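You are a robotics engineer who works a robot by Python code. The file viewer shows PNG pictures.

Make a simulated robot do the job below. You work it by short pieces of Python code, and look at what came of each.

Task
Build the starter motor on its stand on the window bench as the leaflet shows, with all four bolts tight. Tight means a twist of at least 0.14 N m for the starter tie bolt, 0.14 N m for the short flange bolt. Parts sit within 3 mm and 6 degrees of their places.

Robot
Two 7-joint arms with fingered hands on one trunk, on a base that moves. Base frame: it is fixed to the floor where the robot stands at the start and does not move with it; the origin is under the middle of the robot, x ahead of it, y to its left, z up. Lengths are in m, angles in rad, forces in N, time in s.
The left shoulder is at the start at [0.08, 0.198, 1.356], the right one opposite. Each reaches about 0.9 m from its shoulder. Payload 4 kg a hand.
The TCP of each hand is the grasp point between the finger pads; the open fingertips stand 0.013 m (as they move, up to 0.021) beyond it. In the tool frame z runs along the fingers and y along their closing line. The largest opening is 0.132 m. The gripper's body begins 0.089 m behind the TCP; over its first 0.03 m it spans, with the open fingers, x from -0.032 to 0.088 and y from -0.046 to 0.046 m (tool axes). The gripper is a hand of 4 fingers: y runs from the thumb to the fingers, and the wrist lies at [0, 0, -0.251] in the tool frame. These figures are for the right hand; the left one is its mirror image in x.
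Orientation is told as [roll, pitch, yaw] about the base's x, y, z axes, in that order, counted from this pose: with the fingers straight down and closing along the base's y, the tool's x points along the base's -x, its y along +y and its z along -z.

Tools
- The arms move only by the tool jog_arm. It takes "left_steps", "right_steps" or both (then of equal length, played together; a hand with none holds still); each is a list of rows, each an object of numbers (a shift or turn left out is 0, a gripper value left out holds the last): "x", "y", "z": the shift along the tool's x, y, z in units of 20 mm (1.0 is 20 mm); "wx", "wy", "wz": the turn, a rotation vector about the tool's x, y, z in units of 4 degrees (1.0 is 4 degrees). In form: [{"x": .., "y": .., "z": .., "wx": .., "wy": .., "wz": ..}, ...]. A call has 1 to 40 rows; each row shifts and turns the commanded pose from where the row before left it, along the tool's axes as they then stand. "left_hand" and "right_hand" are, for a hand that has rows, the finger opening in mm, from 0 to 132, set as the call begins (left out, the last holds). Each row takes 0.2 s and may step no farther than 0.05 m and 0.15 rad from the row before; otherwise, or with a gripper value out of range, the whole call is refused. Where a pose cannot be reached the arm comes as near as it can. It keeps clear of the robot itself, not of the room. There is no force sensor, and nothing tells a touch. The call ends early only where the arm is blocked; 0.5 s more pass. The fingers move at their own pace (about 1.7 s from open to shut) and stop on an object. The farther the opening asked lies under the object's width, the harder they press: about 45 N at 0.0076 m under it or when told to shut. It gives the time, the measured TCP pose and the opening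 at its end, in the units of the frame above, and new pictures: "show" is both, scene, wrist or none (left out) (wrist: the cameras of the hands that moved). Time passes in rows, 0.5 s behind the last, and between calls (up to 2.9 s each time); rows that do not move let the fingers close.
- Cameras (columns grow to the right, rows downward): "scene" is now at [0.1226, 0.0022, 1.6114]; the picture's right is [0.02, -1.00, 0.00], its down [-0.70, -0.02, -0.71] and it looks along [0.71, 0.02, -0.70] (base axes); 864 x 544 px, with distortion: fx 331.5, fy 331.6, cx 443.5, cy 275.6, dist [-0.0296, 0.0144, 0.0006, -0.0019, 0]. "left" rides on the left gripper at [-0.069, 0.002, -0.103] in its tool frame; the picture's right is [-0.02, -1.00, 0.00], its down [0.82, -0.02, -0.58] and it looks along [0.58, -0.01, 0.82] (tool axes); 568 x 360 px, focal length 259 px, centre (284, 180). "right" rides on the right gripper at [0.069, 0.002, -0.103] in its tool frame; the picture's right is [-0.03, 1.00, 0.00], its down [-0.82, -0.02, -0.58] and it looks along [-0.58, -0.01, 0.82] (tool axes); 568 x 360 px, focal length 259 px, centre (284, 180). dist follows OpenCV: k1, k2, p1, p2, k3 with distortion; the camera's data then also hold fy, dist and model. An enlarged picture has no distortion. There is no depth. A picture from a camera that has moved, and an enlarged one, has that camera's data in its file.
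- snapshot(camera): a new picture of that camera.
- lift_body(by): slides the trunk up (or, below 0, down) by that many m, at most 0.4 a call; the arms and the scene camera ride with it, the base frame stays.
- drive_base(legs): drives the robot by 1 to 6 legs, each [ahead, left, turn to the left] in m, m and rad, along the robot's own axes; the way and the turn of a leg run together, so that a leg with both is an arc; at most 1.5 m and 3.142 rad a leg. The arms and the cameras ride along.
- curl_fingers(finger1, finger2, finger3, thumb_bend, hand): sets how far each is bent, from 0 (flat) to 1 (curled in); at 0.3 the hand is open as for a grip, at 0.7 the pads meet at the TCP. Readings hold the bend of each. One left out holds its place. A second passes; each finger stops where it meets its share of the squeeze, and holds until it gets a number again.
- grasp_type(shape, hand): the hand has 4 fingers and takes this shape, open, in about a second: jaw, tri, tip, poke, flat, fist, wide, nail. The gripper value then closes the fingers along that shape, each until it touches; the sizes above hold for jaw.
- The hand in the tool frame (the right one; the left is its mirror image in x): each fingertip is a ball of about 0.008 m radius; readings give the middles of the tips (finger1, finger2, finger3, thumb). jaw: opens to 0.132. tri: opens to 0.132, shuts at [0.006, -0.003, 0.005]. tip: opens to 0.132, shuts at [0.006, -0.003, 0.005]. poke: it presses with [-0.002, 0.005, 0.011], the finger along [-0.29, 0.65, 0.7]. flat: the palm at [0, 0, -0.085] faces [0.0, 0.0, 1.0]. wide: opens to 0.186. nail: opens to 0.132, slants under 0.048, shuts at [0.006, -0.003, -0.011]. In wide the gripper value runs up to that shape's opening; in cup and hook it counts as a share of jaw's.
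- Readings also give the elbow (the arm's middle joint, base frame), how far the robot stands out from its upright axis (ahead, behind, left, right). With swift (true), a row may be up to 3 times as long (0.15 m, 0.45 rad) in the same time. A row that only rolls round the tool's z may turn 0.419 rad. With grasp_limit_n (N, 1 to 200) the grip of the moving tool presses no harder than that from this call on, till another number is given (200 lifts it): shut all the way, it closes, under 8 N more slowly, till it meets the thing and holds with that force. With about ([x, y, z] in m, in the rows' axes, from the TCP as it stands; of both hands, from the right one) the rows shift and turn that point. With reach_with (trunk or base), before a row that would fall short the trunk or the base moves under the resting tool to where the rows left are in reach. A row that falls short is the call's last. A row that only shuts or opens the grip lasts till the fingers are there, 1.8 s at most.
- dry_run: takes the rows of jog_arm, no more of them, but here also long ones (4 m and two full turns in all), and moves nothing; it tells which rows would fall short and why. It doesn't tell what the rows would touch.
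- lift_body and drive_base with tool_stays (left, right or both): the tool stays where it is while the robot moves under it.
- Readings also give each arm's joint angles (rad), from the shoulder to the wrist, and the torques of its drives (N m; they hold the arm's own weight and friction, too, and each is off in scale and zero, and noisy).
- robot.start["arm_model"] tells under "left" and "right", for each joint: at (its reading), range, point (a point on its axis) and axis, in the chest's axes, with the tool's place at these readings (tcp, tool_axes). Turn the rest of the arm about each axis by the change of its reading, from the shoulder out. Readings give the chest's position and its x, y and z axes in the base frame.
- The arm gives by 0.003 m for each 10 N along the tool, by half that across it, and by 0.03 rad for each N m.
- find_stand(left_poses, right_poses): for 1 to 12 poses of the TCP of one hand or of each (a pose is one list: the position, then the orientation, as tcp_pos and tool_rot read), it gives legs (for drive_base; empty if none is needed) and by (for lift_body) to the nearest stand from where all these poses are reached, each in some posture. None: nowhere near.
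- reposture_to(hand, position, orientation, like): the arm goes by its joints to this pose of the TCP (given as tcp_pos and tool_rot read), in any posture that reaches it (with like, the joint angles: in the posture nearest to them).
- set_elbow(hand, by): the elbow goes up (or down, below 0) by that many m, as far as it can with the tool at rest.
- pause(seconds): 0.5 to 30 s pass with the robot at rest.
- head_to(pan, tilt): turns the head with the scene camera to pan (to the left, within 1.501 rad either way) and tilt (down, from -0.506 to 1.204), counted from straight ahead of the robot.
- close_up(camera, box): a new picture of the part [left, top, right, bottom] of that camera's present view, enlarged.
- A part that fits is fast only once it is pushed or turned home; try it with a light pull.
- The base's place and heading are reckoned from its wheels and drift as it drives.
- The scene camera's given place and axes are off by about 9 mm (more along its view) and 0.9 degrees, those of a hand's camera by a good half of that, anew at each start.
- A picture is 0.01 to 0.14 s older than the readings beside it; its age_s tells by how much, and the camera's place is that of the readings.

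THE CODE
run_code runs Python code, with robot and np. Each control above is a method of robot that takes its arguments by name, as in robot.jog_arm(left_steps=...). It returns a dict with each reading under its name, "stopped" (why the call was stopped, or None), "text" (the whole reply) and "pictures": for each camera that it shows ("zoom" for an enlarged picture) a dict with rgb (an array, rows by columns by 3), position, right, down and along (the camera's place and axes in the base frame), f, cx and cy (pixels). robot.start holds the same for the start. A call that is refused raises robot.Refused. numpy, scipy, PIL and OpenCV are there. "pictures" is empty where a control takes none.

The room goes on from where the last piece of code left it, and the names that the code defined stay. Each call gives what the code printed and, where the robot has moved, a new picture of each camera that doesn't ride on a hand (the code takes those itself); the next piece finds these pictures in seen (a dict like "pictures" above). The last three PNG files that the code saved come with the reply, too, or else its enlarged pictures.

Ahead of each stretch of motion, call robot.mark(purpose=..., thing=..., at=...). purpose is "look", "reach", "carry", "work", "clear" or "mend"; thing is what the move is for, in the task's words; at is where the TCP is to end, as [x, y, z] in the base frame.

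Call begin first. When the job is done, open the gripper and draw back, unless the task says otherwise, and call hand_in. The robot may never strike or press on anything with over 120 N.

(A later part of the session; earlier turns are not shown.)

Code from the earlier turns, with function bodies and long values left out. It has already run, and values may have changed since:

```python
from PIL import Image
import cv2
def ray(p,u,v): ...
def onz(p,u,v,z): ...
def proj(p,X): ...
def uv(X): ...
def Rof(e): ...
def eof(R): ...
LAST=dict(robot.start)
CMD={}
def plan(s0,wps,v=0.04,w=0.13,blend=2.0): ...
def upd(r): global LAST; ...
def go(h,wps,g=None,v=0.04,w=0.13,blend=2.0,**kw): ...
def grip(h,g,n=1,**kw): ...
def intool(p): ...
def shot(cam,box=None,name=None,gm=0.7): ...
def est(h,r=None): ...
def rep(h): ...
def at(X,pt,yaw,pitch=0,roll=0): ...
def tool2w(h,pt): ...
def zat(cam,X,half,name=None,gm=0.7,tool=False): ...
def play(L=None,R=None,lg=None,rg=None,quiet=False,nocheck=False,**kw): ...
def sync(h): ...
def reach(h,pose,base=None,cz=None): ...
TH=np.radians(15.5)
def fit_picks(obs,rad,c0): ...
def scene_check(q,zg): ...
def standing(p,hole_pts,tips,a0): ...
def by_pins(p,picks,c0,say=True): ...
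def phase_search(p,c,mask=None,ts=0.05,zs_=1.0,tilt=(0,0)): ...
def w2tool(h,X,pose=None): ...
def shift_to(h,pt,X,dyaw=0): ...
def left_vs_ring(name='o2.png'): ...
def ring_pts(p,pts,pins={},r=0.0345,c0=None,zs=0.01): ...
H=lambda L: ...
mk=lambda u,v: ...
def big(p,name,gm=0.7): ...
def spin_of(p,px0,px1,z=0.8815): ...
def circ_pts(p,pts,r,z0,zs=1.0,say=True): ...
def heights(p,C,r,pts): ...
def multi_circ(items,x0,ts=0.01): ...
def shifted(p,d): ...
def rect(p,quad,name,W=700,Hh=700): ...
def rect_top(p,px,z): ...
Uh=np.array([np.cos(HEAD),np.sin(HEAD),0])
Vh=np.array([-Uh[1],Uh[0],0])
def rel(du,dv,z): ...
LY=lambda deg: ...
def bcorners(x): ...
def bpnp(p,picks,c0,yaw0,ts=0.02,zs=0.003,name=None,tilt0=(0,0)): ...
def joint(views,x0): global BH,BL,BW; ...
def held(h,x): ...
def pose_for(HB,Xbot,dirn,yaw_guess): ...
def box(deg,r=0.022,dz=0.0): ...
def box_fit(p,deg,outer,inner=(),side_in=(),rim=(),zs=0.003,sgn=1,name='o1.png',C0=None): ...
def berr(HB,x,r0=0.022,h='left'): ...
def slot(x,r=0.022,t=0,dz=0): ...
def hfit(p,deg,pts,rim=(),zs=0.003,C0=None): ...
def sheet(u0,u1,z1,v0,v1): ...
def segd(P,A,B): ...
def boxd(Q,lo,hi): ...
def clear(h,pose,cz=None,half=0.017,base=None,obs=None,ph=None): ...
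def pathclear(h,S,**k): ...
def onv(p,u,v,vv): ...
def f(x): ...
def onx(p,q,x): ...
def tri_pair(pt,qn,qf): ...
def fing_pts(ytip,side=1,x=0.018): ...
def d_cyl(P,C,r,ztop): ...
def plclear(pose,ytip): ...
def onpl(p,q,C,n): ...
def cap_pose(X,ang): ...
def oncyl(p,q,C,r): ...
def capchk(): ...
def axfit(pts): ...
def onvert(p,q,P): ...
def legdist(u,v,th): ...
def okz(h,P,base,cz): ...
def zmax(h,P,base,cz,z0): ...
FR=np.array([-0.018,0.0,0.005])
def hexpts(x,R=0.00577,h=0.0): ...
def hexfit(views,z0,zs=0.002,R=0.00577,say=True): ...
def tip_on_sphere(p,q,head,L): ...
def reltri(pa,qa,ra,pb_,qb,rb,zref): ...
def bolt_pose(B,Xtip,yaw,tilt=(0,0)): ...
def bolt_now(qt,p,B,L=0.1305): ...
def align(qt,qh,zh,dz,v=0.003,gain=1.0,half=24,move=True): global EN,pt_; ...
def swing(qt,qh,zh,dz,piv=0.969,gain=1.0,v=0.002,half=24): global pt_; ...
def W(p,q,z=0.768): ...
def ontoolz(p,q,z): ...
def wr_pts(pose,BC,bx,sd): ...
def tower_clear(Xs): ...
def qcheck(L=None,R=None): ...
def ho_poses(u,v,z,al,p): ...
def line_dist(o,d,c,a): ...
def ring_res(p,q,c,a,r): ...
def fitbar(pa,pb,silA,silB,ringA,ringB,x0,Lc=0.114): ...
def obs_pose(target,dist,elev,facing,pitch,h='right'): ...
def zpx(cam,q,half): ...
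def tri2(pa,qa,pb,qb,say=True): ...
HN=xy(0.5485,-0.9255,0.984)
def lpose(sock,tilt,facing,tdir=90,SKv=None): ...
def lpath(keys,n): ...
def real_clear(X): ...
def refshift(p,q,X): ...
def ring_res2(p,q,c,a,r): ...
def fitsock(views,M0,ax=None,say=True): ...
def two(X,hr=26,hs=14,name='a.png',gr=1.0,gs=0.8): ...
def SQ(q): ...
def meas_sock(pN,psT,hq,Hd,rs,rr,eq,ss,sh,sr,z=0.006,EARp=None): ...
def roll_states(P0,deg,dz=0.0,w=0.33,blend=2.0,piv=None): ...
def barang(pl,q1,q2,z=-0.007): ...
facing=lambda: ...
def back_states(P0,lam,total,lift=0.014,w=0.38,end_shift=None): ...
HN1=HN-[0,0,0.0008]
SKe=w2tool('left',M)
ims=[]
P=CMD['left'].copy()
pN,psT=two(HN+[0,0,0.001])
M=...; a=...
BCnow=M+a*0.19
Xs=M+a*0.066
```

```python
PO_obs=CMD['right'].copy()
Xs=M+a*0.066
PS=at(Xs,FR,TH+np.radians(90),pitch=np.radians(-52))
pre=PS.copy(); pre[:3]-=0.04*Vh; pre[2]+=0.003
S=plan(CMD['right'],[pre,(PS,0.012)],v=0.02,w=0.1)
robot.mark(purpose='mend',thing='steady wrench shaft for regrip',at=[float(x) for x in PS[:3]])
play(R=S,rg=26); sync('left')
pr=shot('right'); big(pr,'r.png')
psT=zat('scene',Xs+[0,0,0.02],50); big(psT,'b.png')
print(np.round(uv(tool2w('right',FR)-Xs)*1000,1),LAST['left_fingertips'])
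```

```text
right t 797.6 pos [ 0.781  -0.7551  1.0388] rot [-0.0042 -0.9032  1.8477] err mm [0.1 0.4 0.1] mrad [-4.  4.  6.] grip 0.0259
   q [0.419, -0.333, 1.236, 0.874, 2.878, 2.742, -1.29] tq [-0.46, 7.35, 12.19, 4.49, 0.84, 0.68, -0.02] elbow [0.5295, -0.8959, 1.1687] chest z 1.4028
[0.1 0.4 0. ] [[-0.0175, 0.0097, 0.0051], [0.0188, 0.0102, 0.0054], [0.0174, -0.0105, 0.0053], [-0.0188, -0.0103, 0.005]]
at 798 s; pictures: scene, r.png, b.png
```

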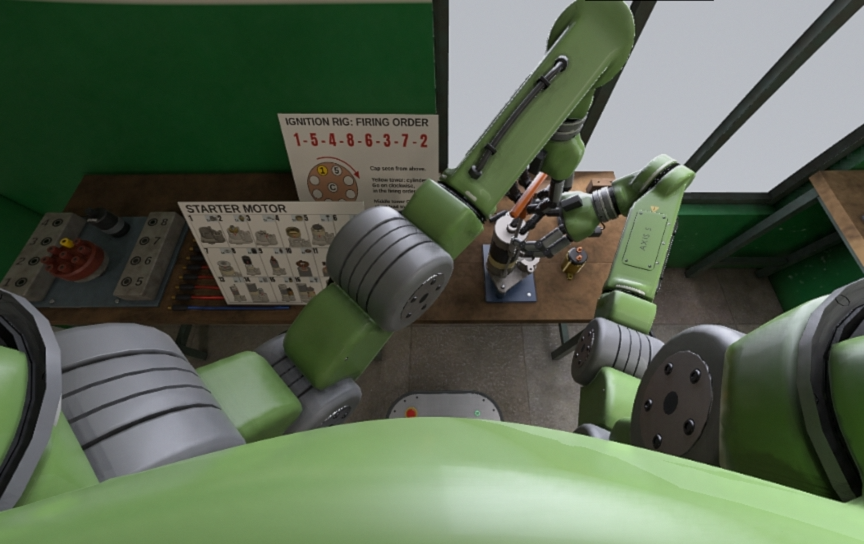

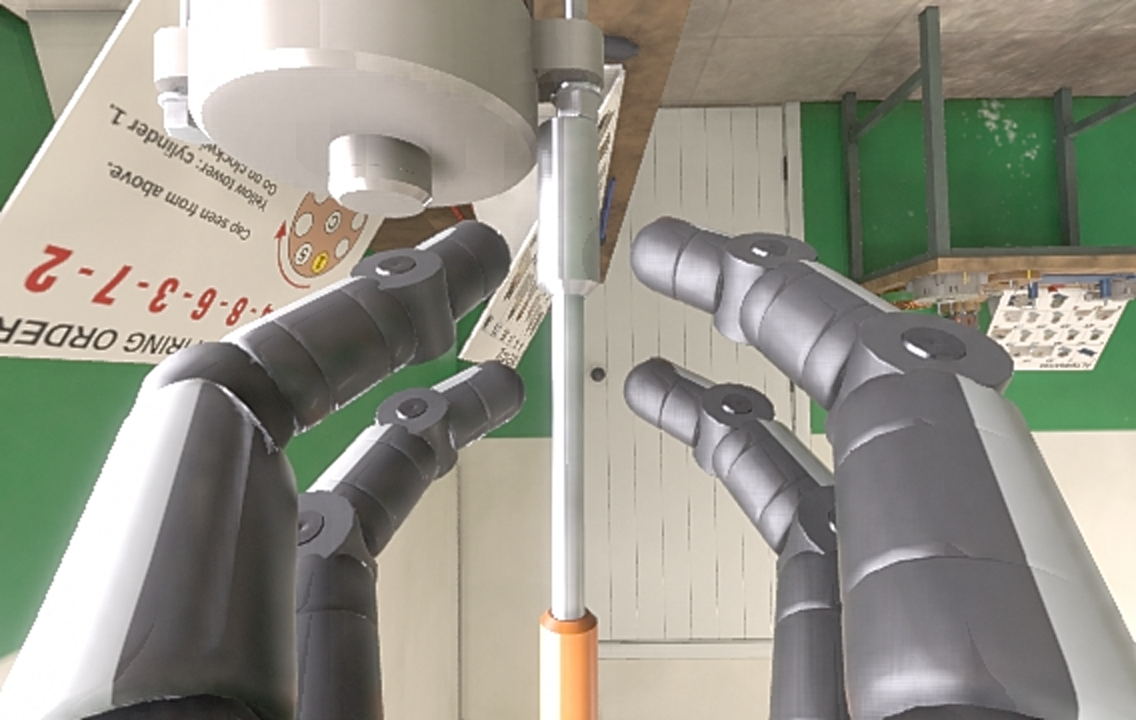

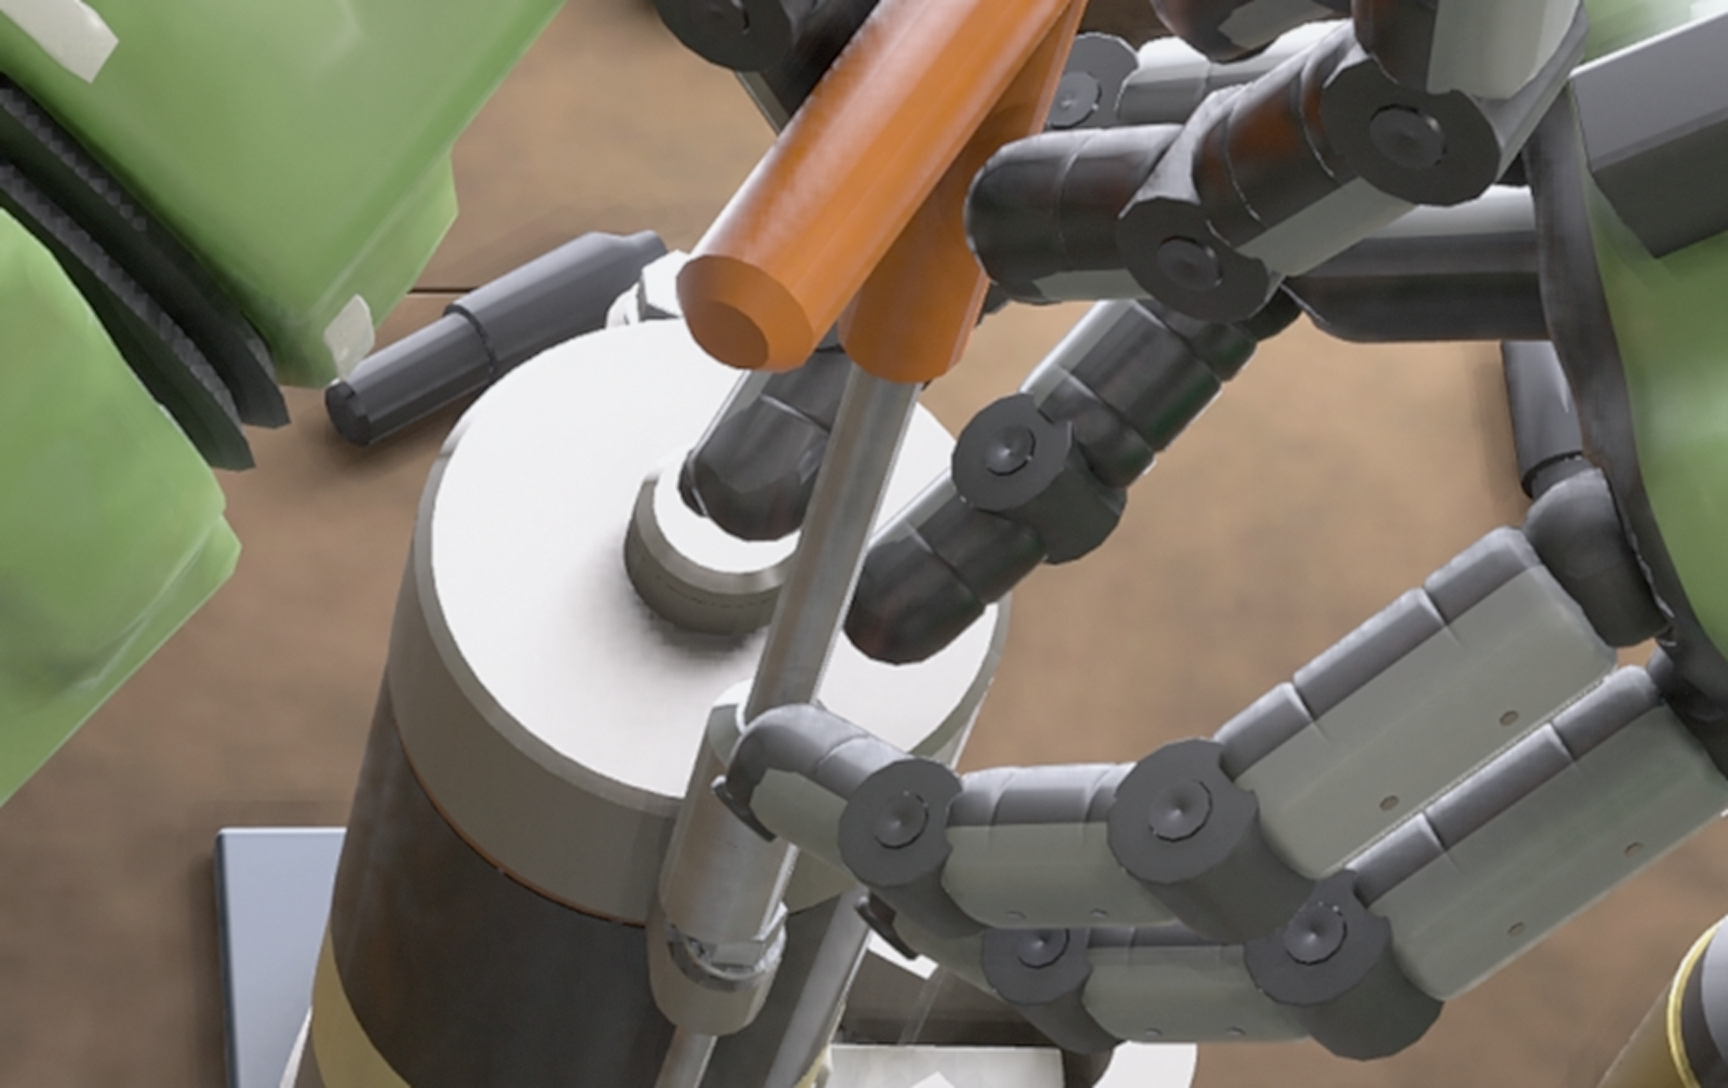

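```python
pz=zat('scene',Xs,24); big(pz,'b.png')
for y in (0.021,-0.021): print((proj(pz,tool2w('right',[-0.018,y,0.005]))+0.5)*2-0.5)
print((proj(pz,Xs)+0.5)*2-0.5,(proj(pz,Xs+0.001*Vh)-proj(pz,Xs))*2,(proj(pz,Xs+[0,0,0.001])-proj(pz,Xs))*2,(proj(pz,Xs+0.001*Uh)-proj(pz,Xs))*2)
pl=shot('left'); big(pl,'l.png'); print(LAST['right_fingertips'])
```

```text
[873.8993 824.7435]
[811.1922 271.7315]
[847.7972 546.2885] [-15.2629   0.0989] [ 3.1069 -8.0151] [ -1.4971 -13.1381]
[[0.0182, 0.0211, 0.0055], [-0.0174, 0.0205, 0.0053], [-0.0187, -0.0201, 0.0054], [0.019, -0.0211, 0.0044]]
at 798 s; pictures: b.png, l.png
```

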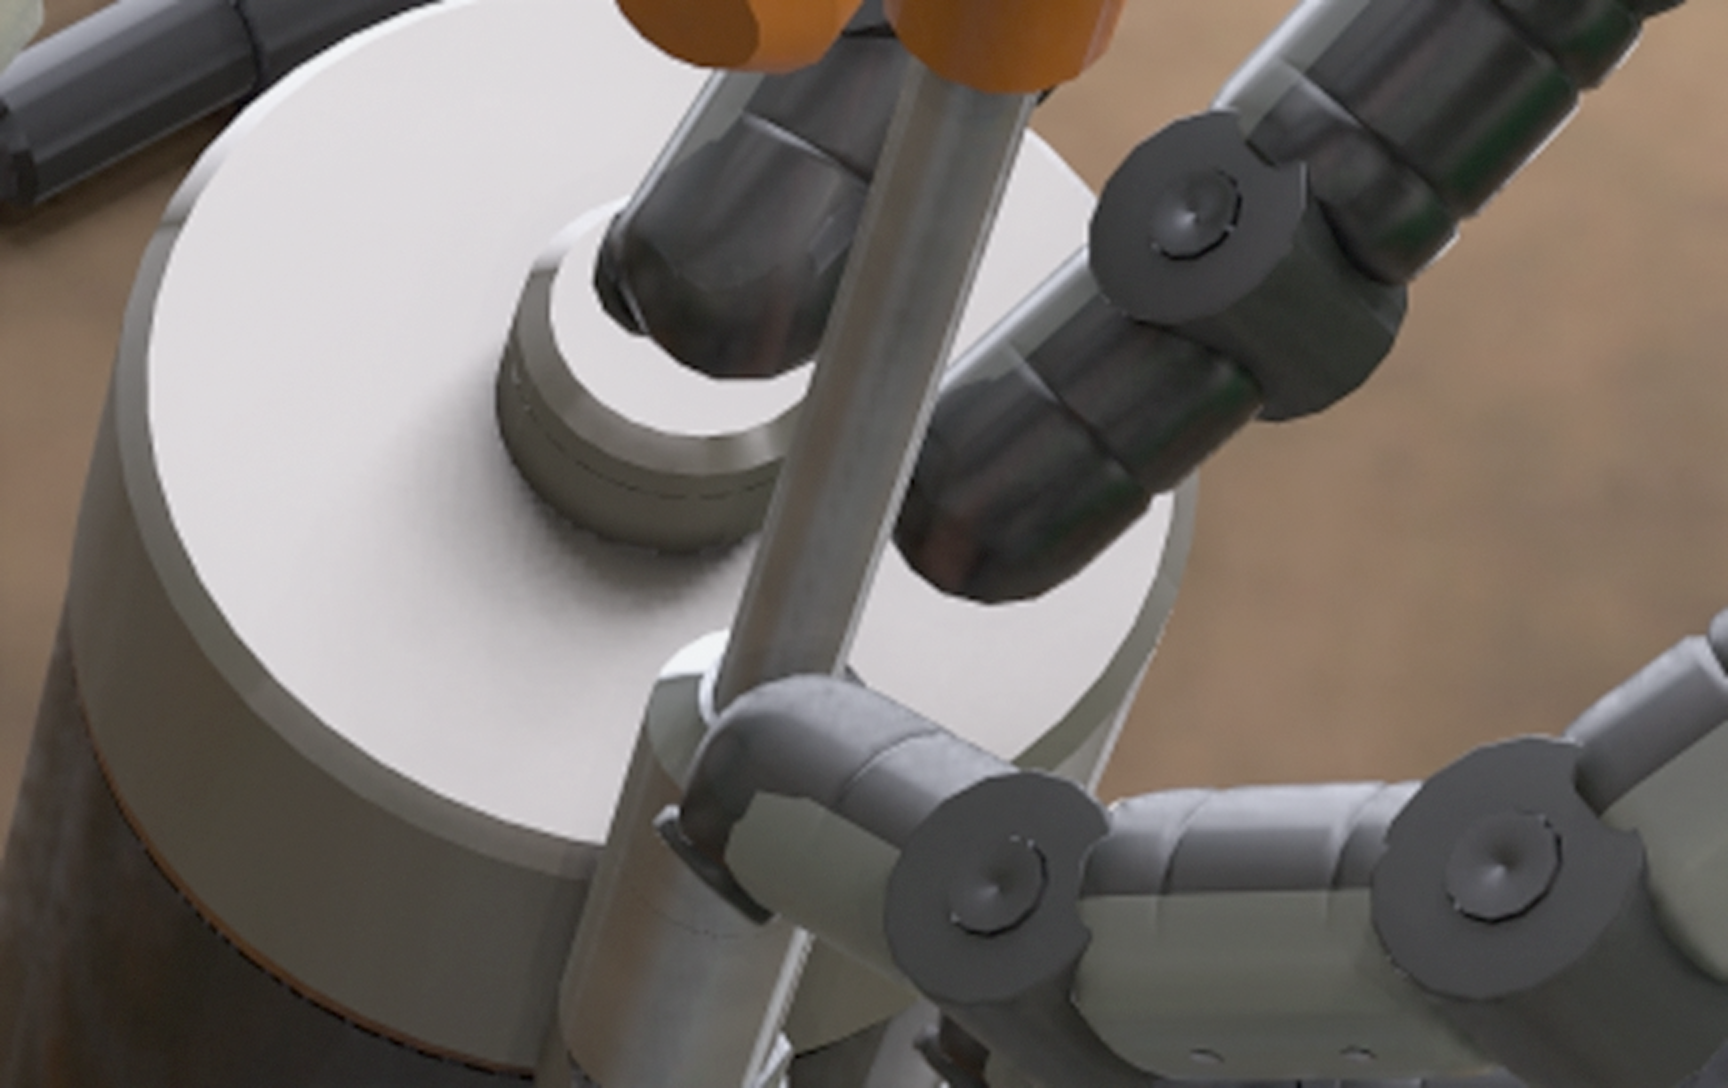

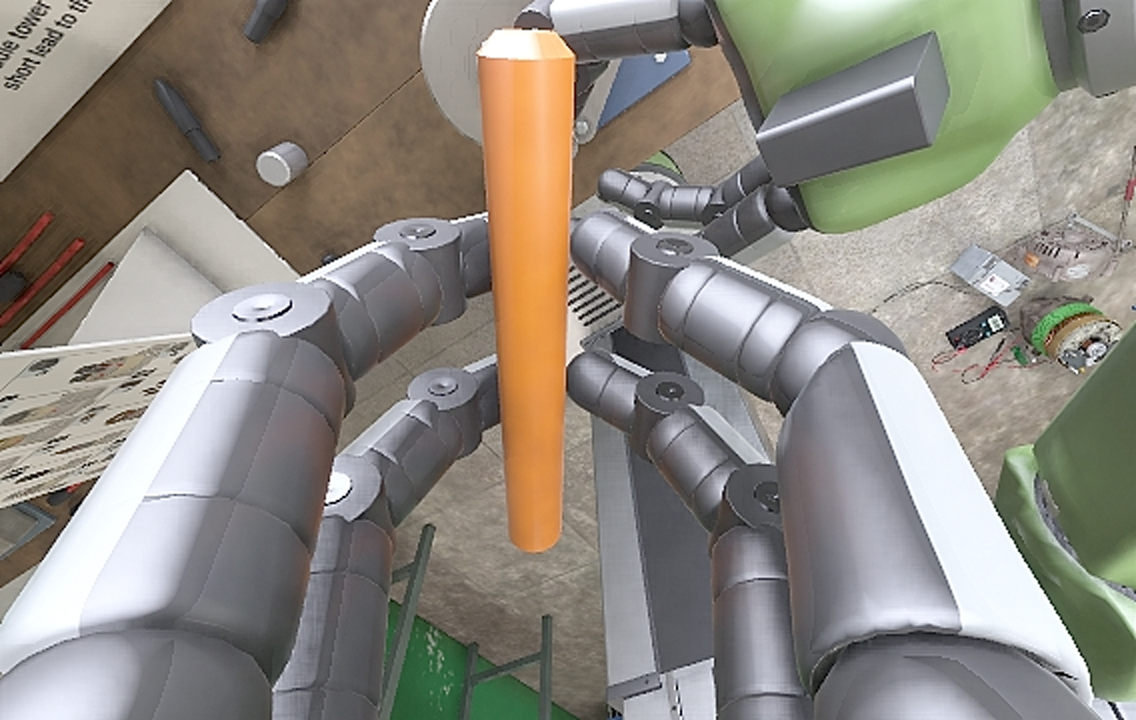

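```python
P=CMD['right'].copy(); P[:3]+=0.0014*Uh-0.0045*Vh
go('right',[P],v=0.003); sync('left')
pz=zat('scene',Xs,24); big(pz,'b.png'); pr=zat('right',np.array([-0.018,0,0.005]),60,tool=True); big(pr,'r.png')
print(np.round(uv(tool2w('right',FR)-Xs)*1000,1))
```

```text
right t 799.5 pos [ 0.7829 -0.7588  1.0387] rot [-0.0042 -0.9041  1.8479] err mm [-0.6  0.7 -0. ] mrad [-4.  3.  7.] grip 0.0259
   q [0.428, -0.325, 1.239, 0.857, 2.868, 2.752, -1.309] tq [-0.61, 8.02, 12.24, 4.91, 0.74, 0.65, -0.03] elbow [0.5297, -0.8961, 1.1697] chest z 1.4028
[ 1.  -3.6 -0.1]
at 799 s; pictures: scene, b.png, r.png
```

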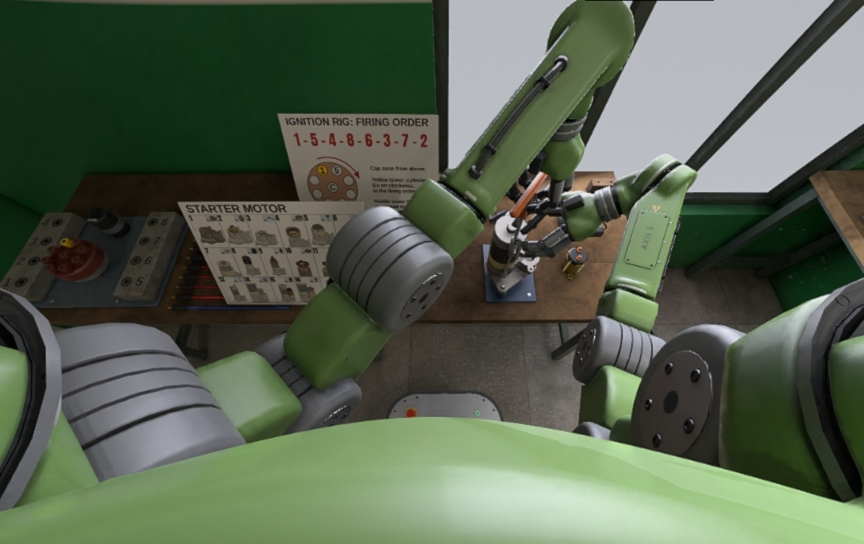

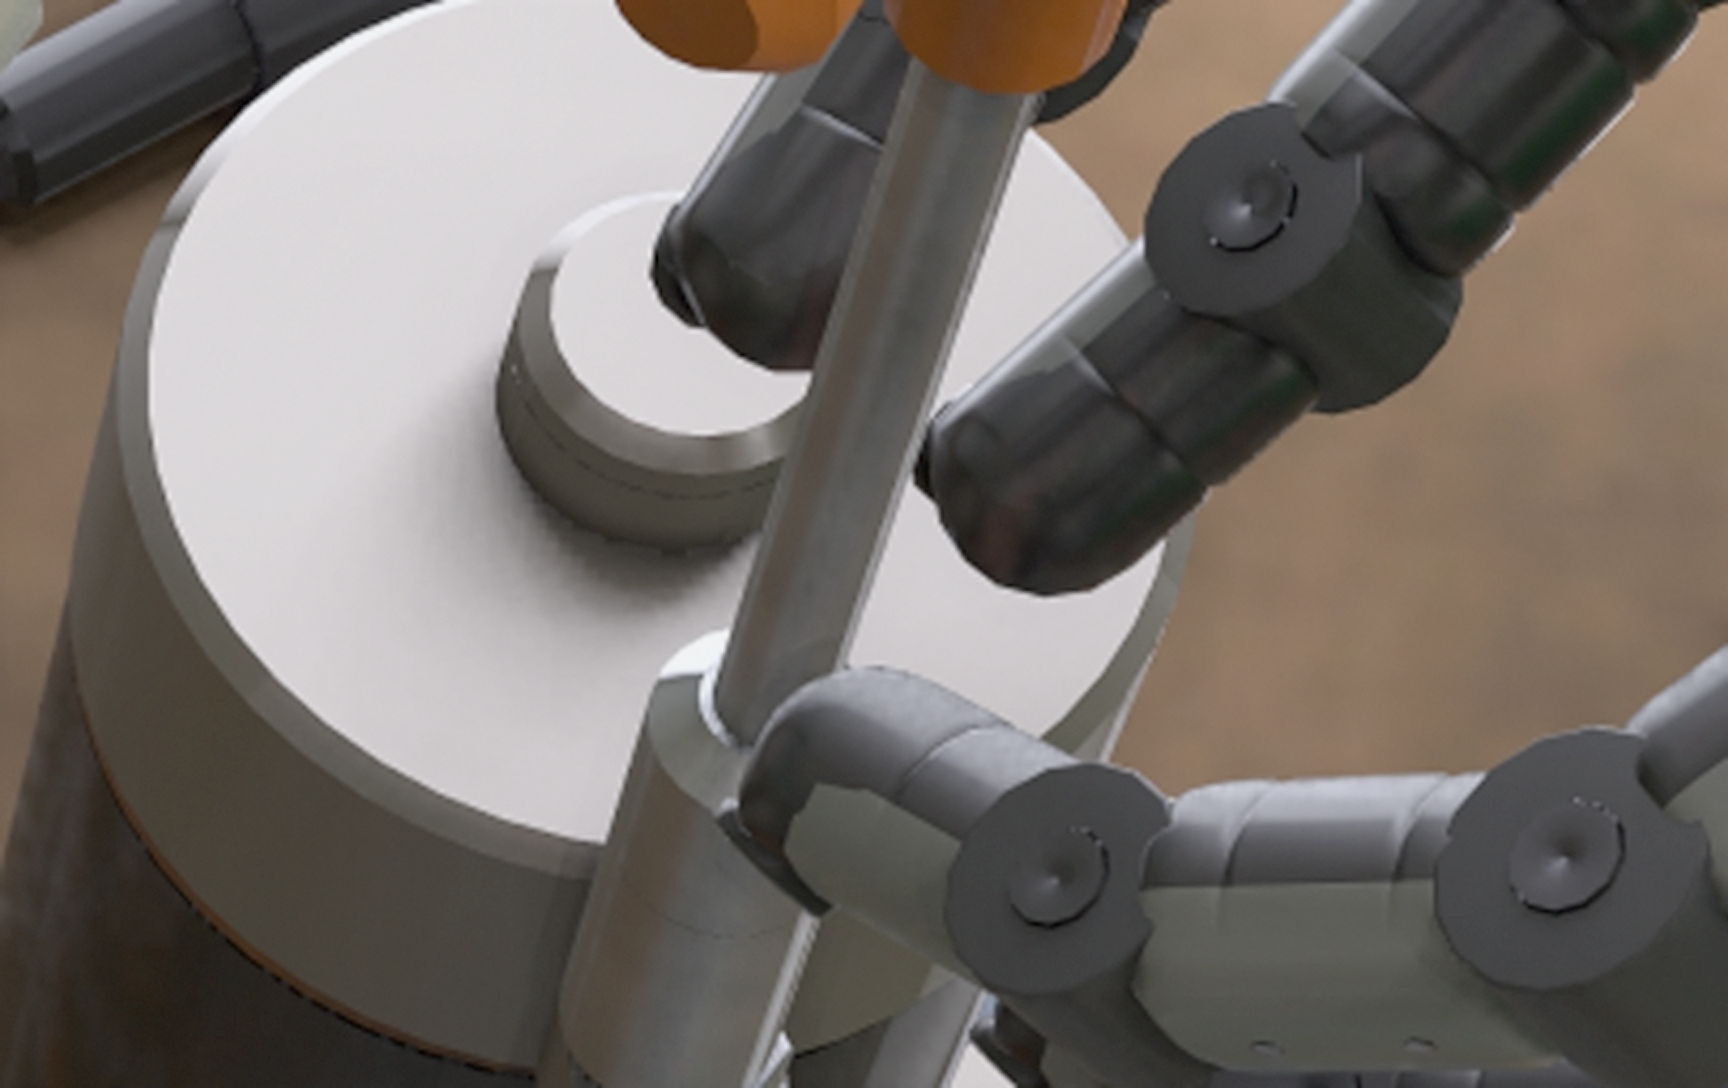

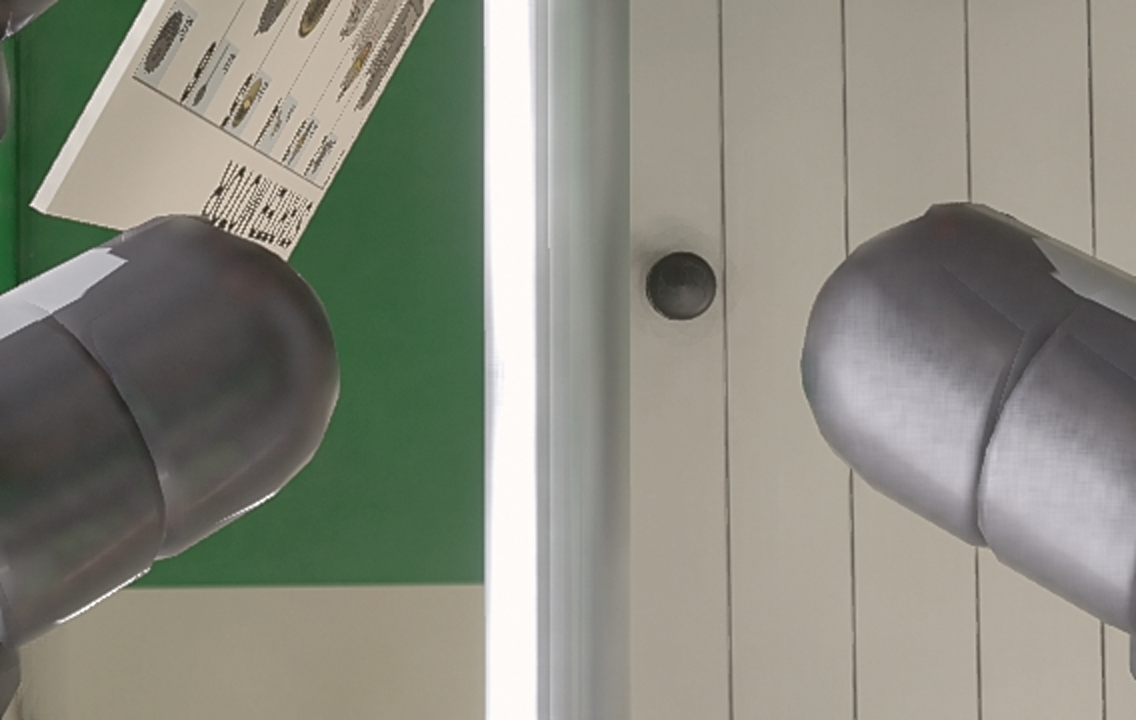

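```python
grip('right',3,n=3,grasp_limit_n=12); sync('left')
print(LAST['right_fingertips'])
pr=shot('right'); big(pr,'r.png')
pz=zat('scene',Xs,24); big(pz,'b.png')
pa2=zat('left',np.array([-0.055,0,-0.008]),50,tool=True); pb2=zat('left',np.array([0.055,0,-0.008]),50,tool=True)
def stack(ps,name): Image.fromarray(np.vstack([cv2.resize(p['rgb'],None,fx=2,fy=2,interpolation=cv2.INTER_CUBIC) for p in ps])).save(name)
stack((pa2,pb2),'c.png')
```

```text
right t 801.4 pos [ 0.7828 -0.7587  1.0384] rot [-0.0027 -0.9046  1.8468] err mm [-0.7  0.7 -0.3] mrad [-3.  3.  5.] grip 0.0021
   q [0.428, -0.325, 1.239, 0.855, 2.868, 2.752, -1.309] tq [-1.4, 8.13, 11.57, 4.91, 0.66, 0.62, 0.02] elbow [0.5314, -0.8997, 1.1707] chest z 1.4028
[[0.0178, 0.0105, 0.0052], [-0.018, 0.0107, 0.0059], [-0.018, -0.0099, 0.0057], [0.019, -0.0107, 0.0061]]
at 801 s; pictures: scene, r.png, b.png, c.png
```

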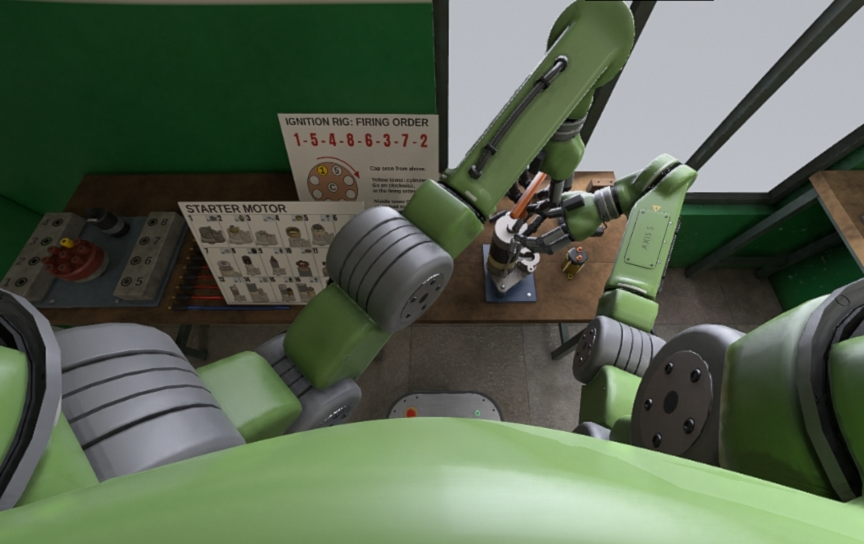

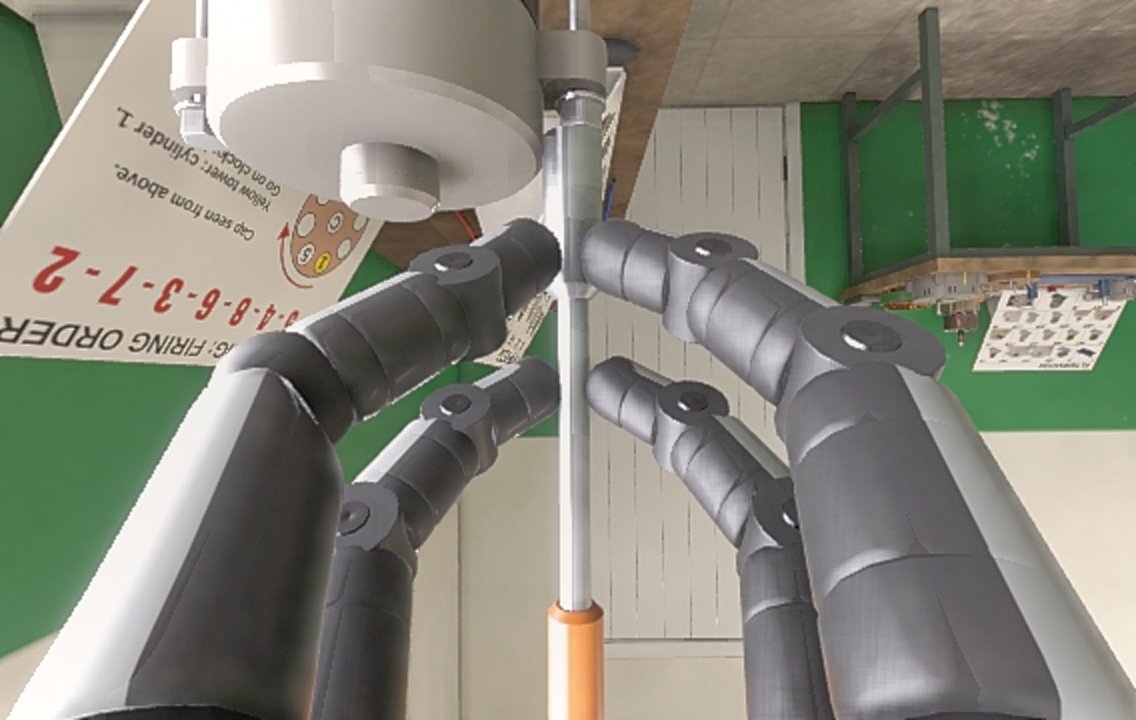

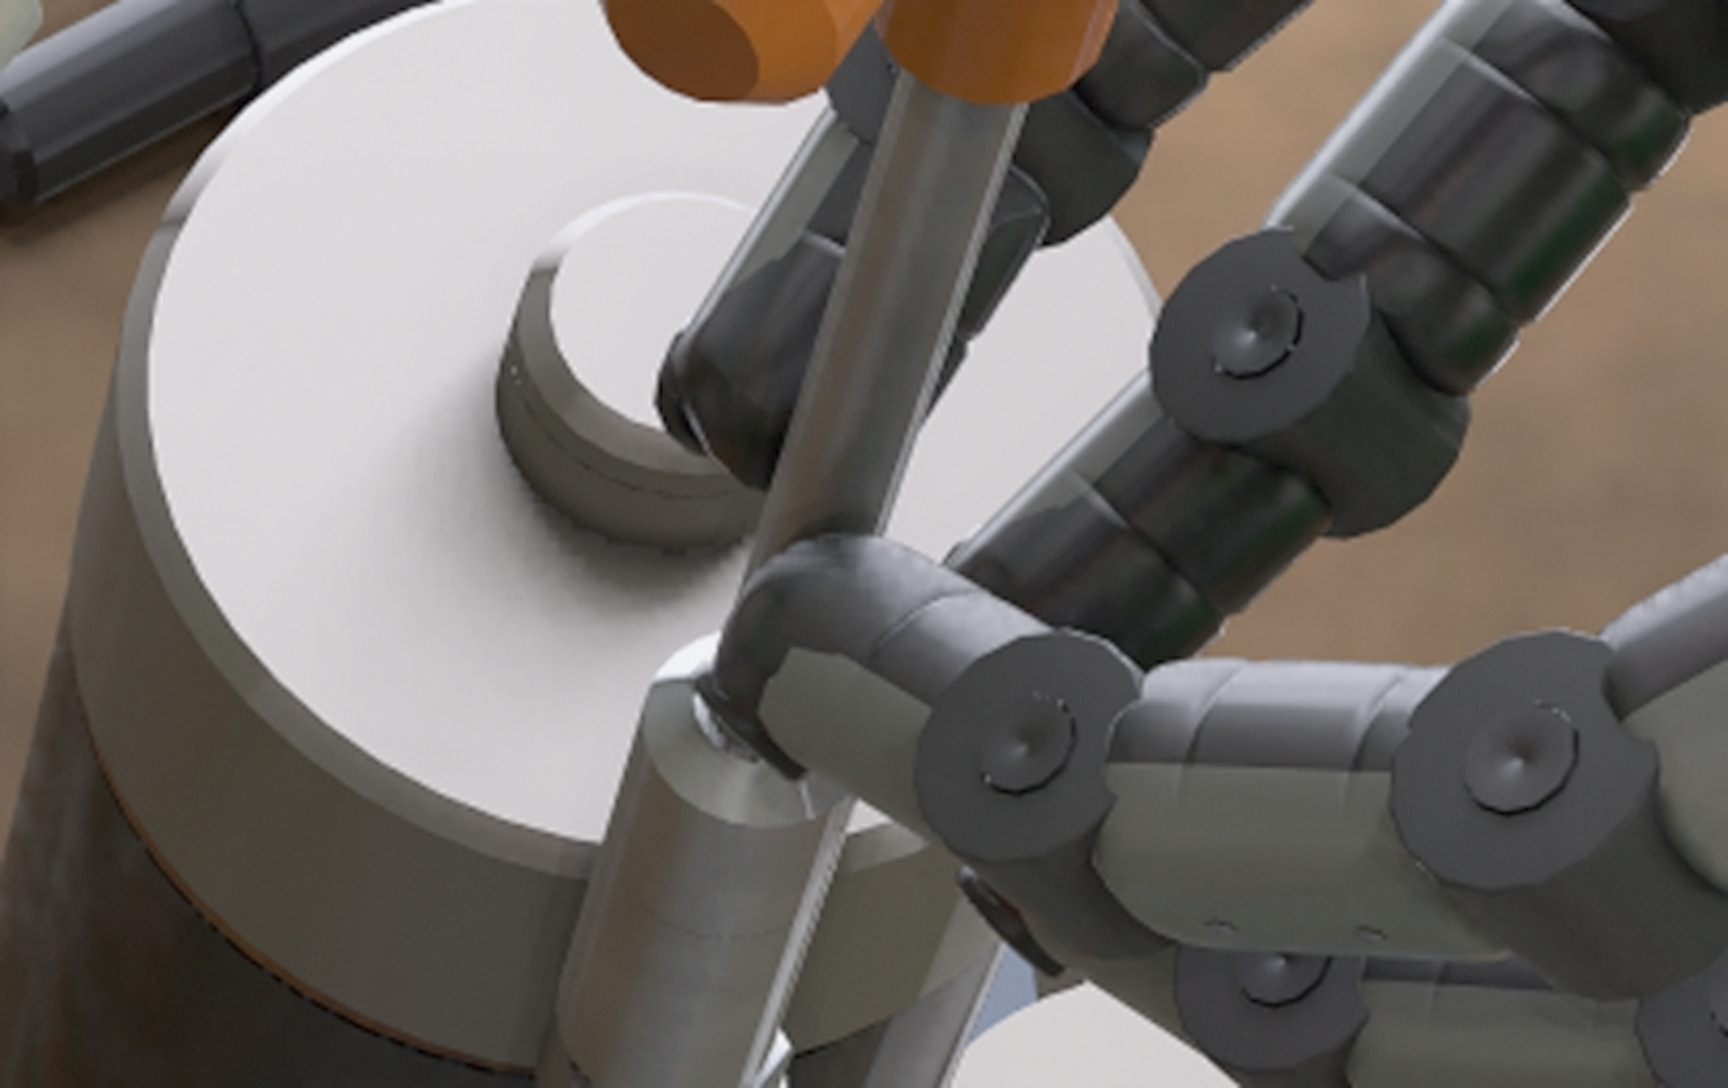

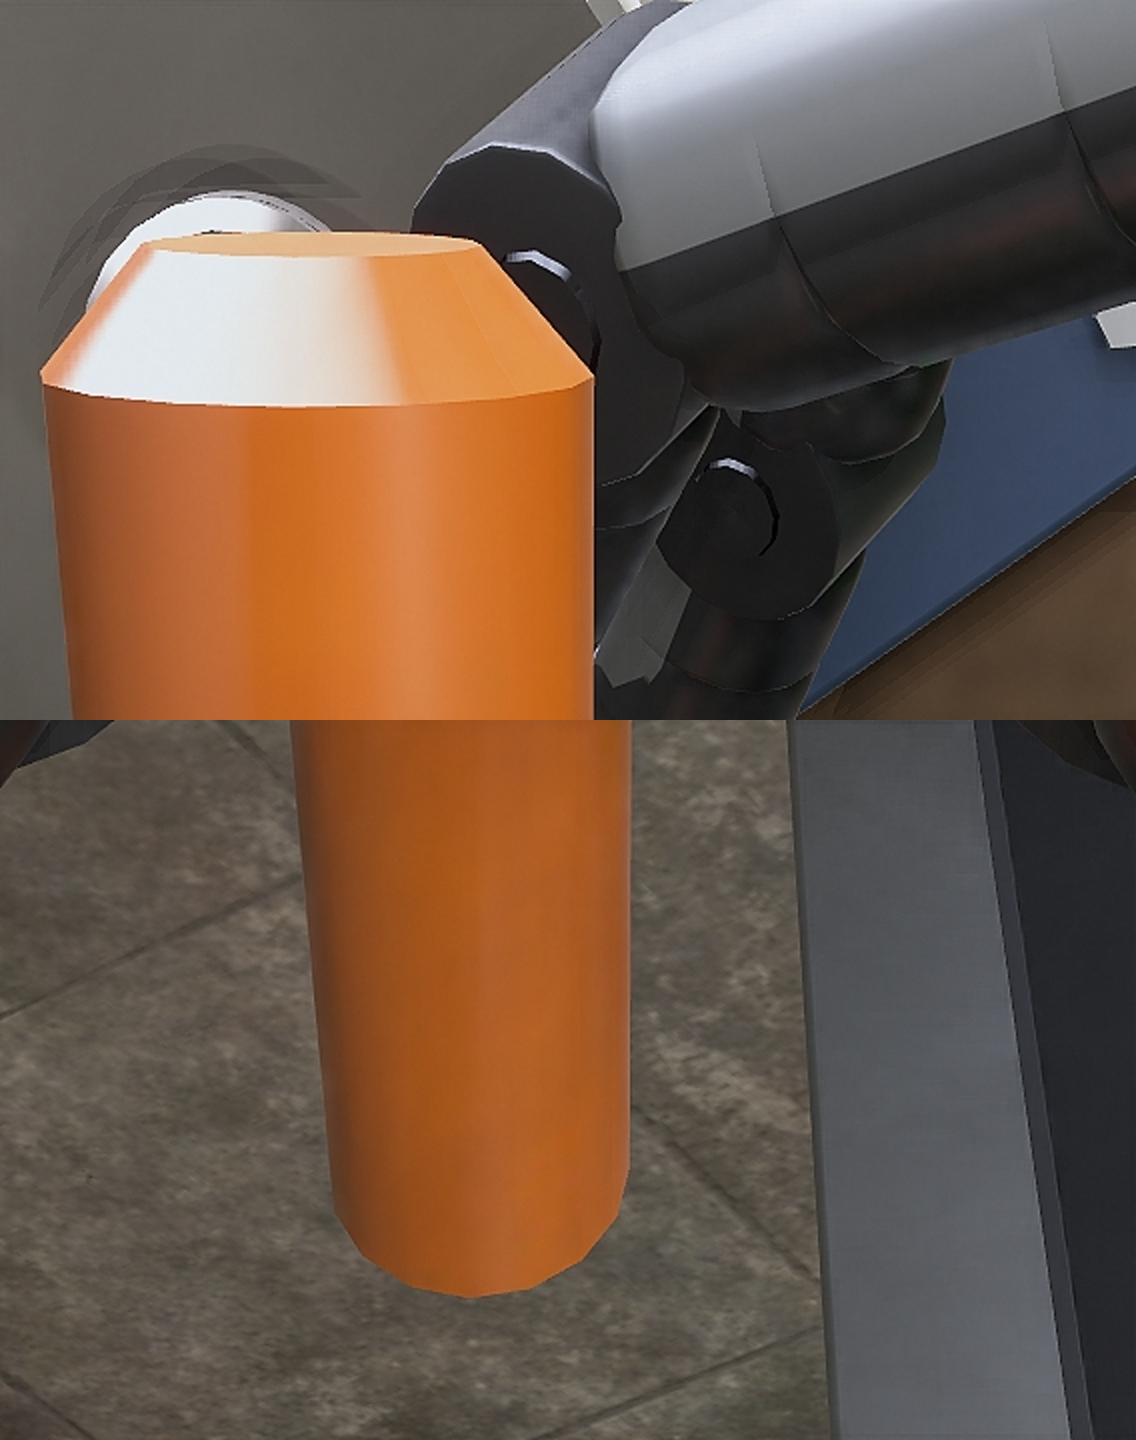

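```python
pr=zat('right',np.array([-0.018,0,0.005]),40,tool=True); big(pr,'r.png')
xb,res=fitbar(pa2,pb2,[(43,390),(594,390),(72,715),(594,715)],[(293,5),(631,5),(330,430),(629,430)],[(150,401),(300,407),(480,401)],[(412,567),(470,578),(531,568),(582,540)],np.array([0.002,0.004,-0.005,0,0,0.008]),0.114)
print(xb,res); rep('left')
pt=intool(shot('right'))
for q in [(573,310),(575,590)]: print(uv(onz(shot('right'),*H([q])[0],1.05)) if False else '',end='')
p=shot('right'); 
def onv(p,q,v): 
    o,d=ray(p,*H([q])[0]); return uv(o+d*(v-o@Vh)/(d@Vh))
print(onv(p,(573,310),-0.9255),onv(p,(575,590),-0.923),onv(p,(582,110),-0.928))
```

```text
[ 0.0038  0.0056 -0.0091 -0.0205  0.0038  0.0073] [ 0.01 -0.01  0.03  0.03 -0.07  0.01  0.01 -0.01  0.01  0.01  0.01  0.05  0.    0.04  0.02  0.04]
left t 801.4 pos [ 0.7783 -0.7474  1.1624] rot [-0.0054 -0.0041 -0.3573] err mm [0. 0. 0.] mrad [0. 0. 0.] grip 0.0033
   q [-0.763, 0.384, 1.443, 0.159, 1.077, -2.611, 2.784] tq [0.73, 15.26, 13.01, 6.04, 0.09, 0.1, 0.02] elbow [0.5171, -0.6049, 1.3239] chest z 1.4028
[ 0.5516 -0.924   1.0285] [ 0.5523 -0.9215  1.1005] [ 0.5484 -0.9265  0.9768]
at 801 s; pictures: r.png
```

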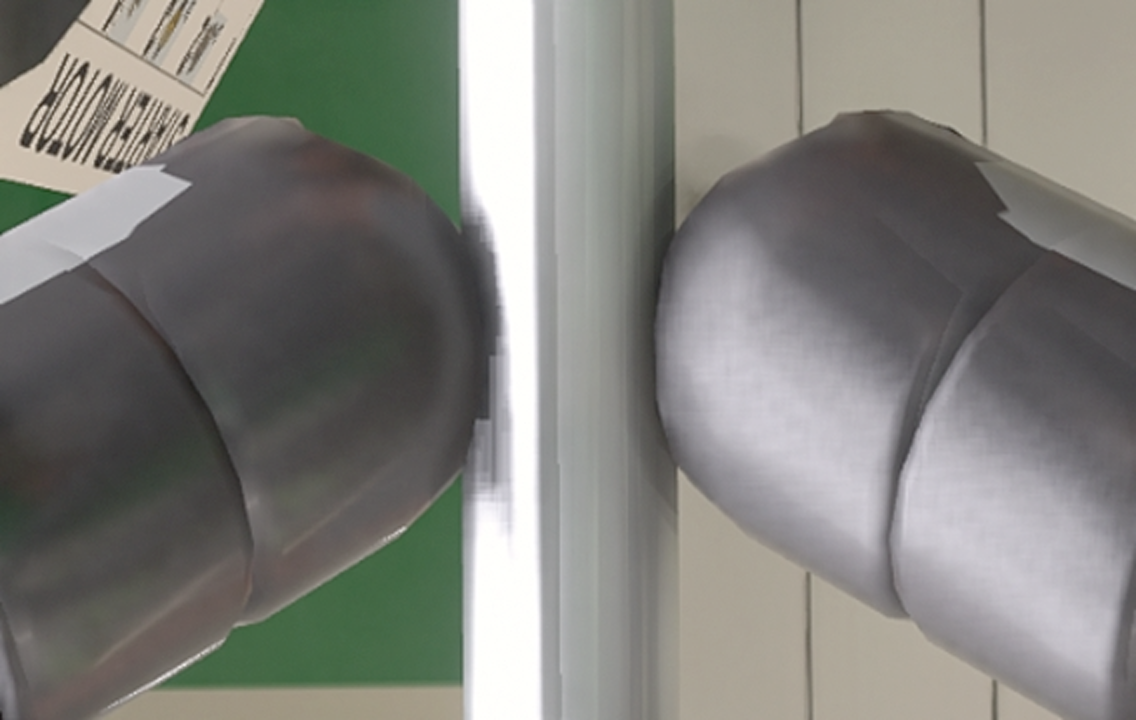

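```python
def axis_plane(p,pairs):
    ds=[]
    for qa,qb in pairs:
        _,d1=ray(p,*H([qa])[0]); _,d2=ray(p,*H([qb])[0]); ds.append((d1+d2)/2)
    n=np.cross(ds[0],ds[-1]); return n/np.linalg.norm(n)
n1=axis_plane(pr,[((459,5),(673,5)),((464,715),(679,715))])
n2=axis_plane(pz,[((559,990),(778,1050)),((889,110),(1022,125))]) 
n2b=axis_plane(pz,[((559,990),(778,1050)),((884,10),(1114,35))])
for nn in (n2,n2b):
    a=np.cross(n1,nn); a/=a[2]; print(uv(a))
eL=est('left'); RL=Rof(eL[3:]); print('tool -z',uv(-RL[:,2]),'shaft in tool',RL.T@(-a))
print('bolt vertical check scene',uv(np.cross(n1,axis_plane(psT,[(SQ((1288,540)),SQ((1322,540))),(SQ((1343,385)),SQ((1377,388)))]))))
```

```text
[0.0087 0.0307 1.    ]
[0.0087 0.0242 1.    ]
tool -z [-0.0001  0.0067  1.    ] shaft in tool [-0.0032 -0.0193  1.0001]
bolt vertical check scene [-0.008  -0.0112 -0.9282]
at 801 s; pictures: none, as the robot has not moved
```

```python
Rc=Rof(CMD['left'][3:])
zt=np.array([-0.003,-0.026,1]); zt/=np.linalg.norm(zt); xt=np.array([1,-0.02,0.0]); xt-=zt*(xt@zt); xt/=np.linalg.norm(xt); Rn=Rc@np.c_[xt,np.cross(zt,xt),zt]
Bc=CMD['left'][:3]+Rc@np.array([0.0040,0.0056,-0.0085])
e=eof(Rn); e[2]+=2*np.pi*np.round((CMD['left'][5]-e[2])/(2*np.pi))
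P=np.r_[Bc-Rn@np.array([0,0,0.0042]),e]
S=np.vstack([CMD['left'],plan(CMD['left'],[P],v=0.005)])
robot.mark(purpose='mend',thing='regrip wrench bar',at=[float(x) for x in P[:3]])
play(L=S,lg=20); sync('right')
pl=shot('left'); big(pl,'l.png')
pa2=zat('left',np.array([-0.055,0,0.005]),50,tool=True); pb2=zat('left',np.array([0.055,0,0.005]),50,tool=True); stack((pa2,pb2),'c.png')
```

```text
left t 803.4 pos [ 0.7769 -0.74    1.1752] rot [-0.0286 -0.0097 -0.3418] err mm [0.4 0.6 0.2] mrad [ 3. -3. -5.] grip 0.0194
   q [-0.74, 0.379, 1.503, 0.119, 1.117, -2.627, 2.8] tq [0.25, 15.04, 12.61, 6.05, 0.12, -0.01, 0.06] elbow [0.516, -0.5984, 1.3341] chest z 1.4028
at 803 s; pictures: scene, l.png, c.png
```

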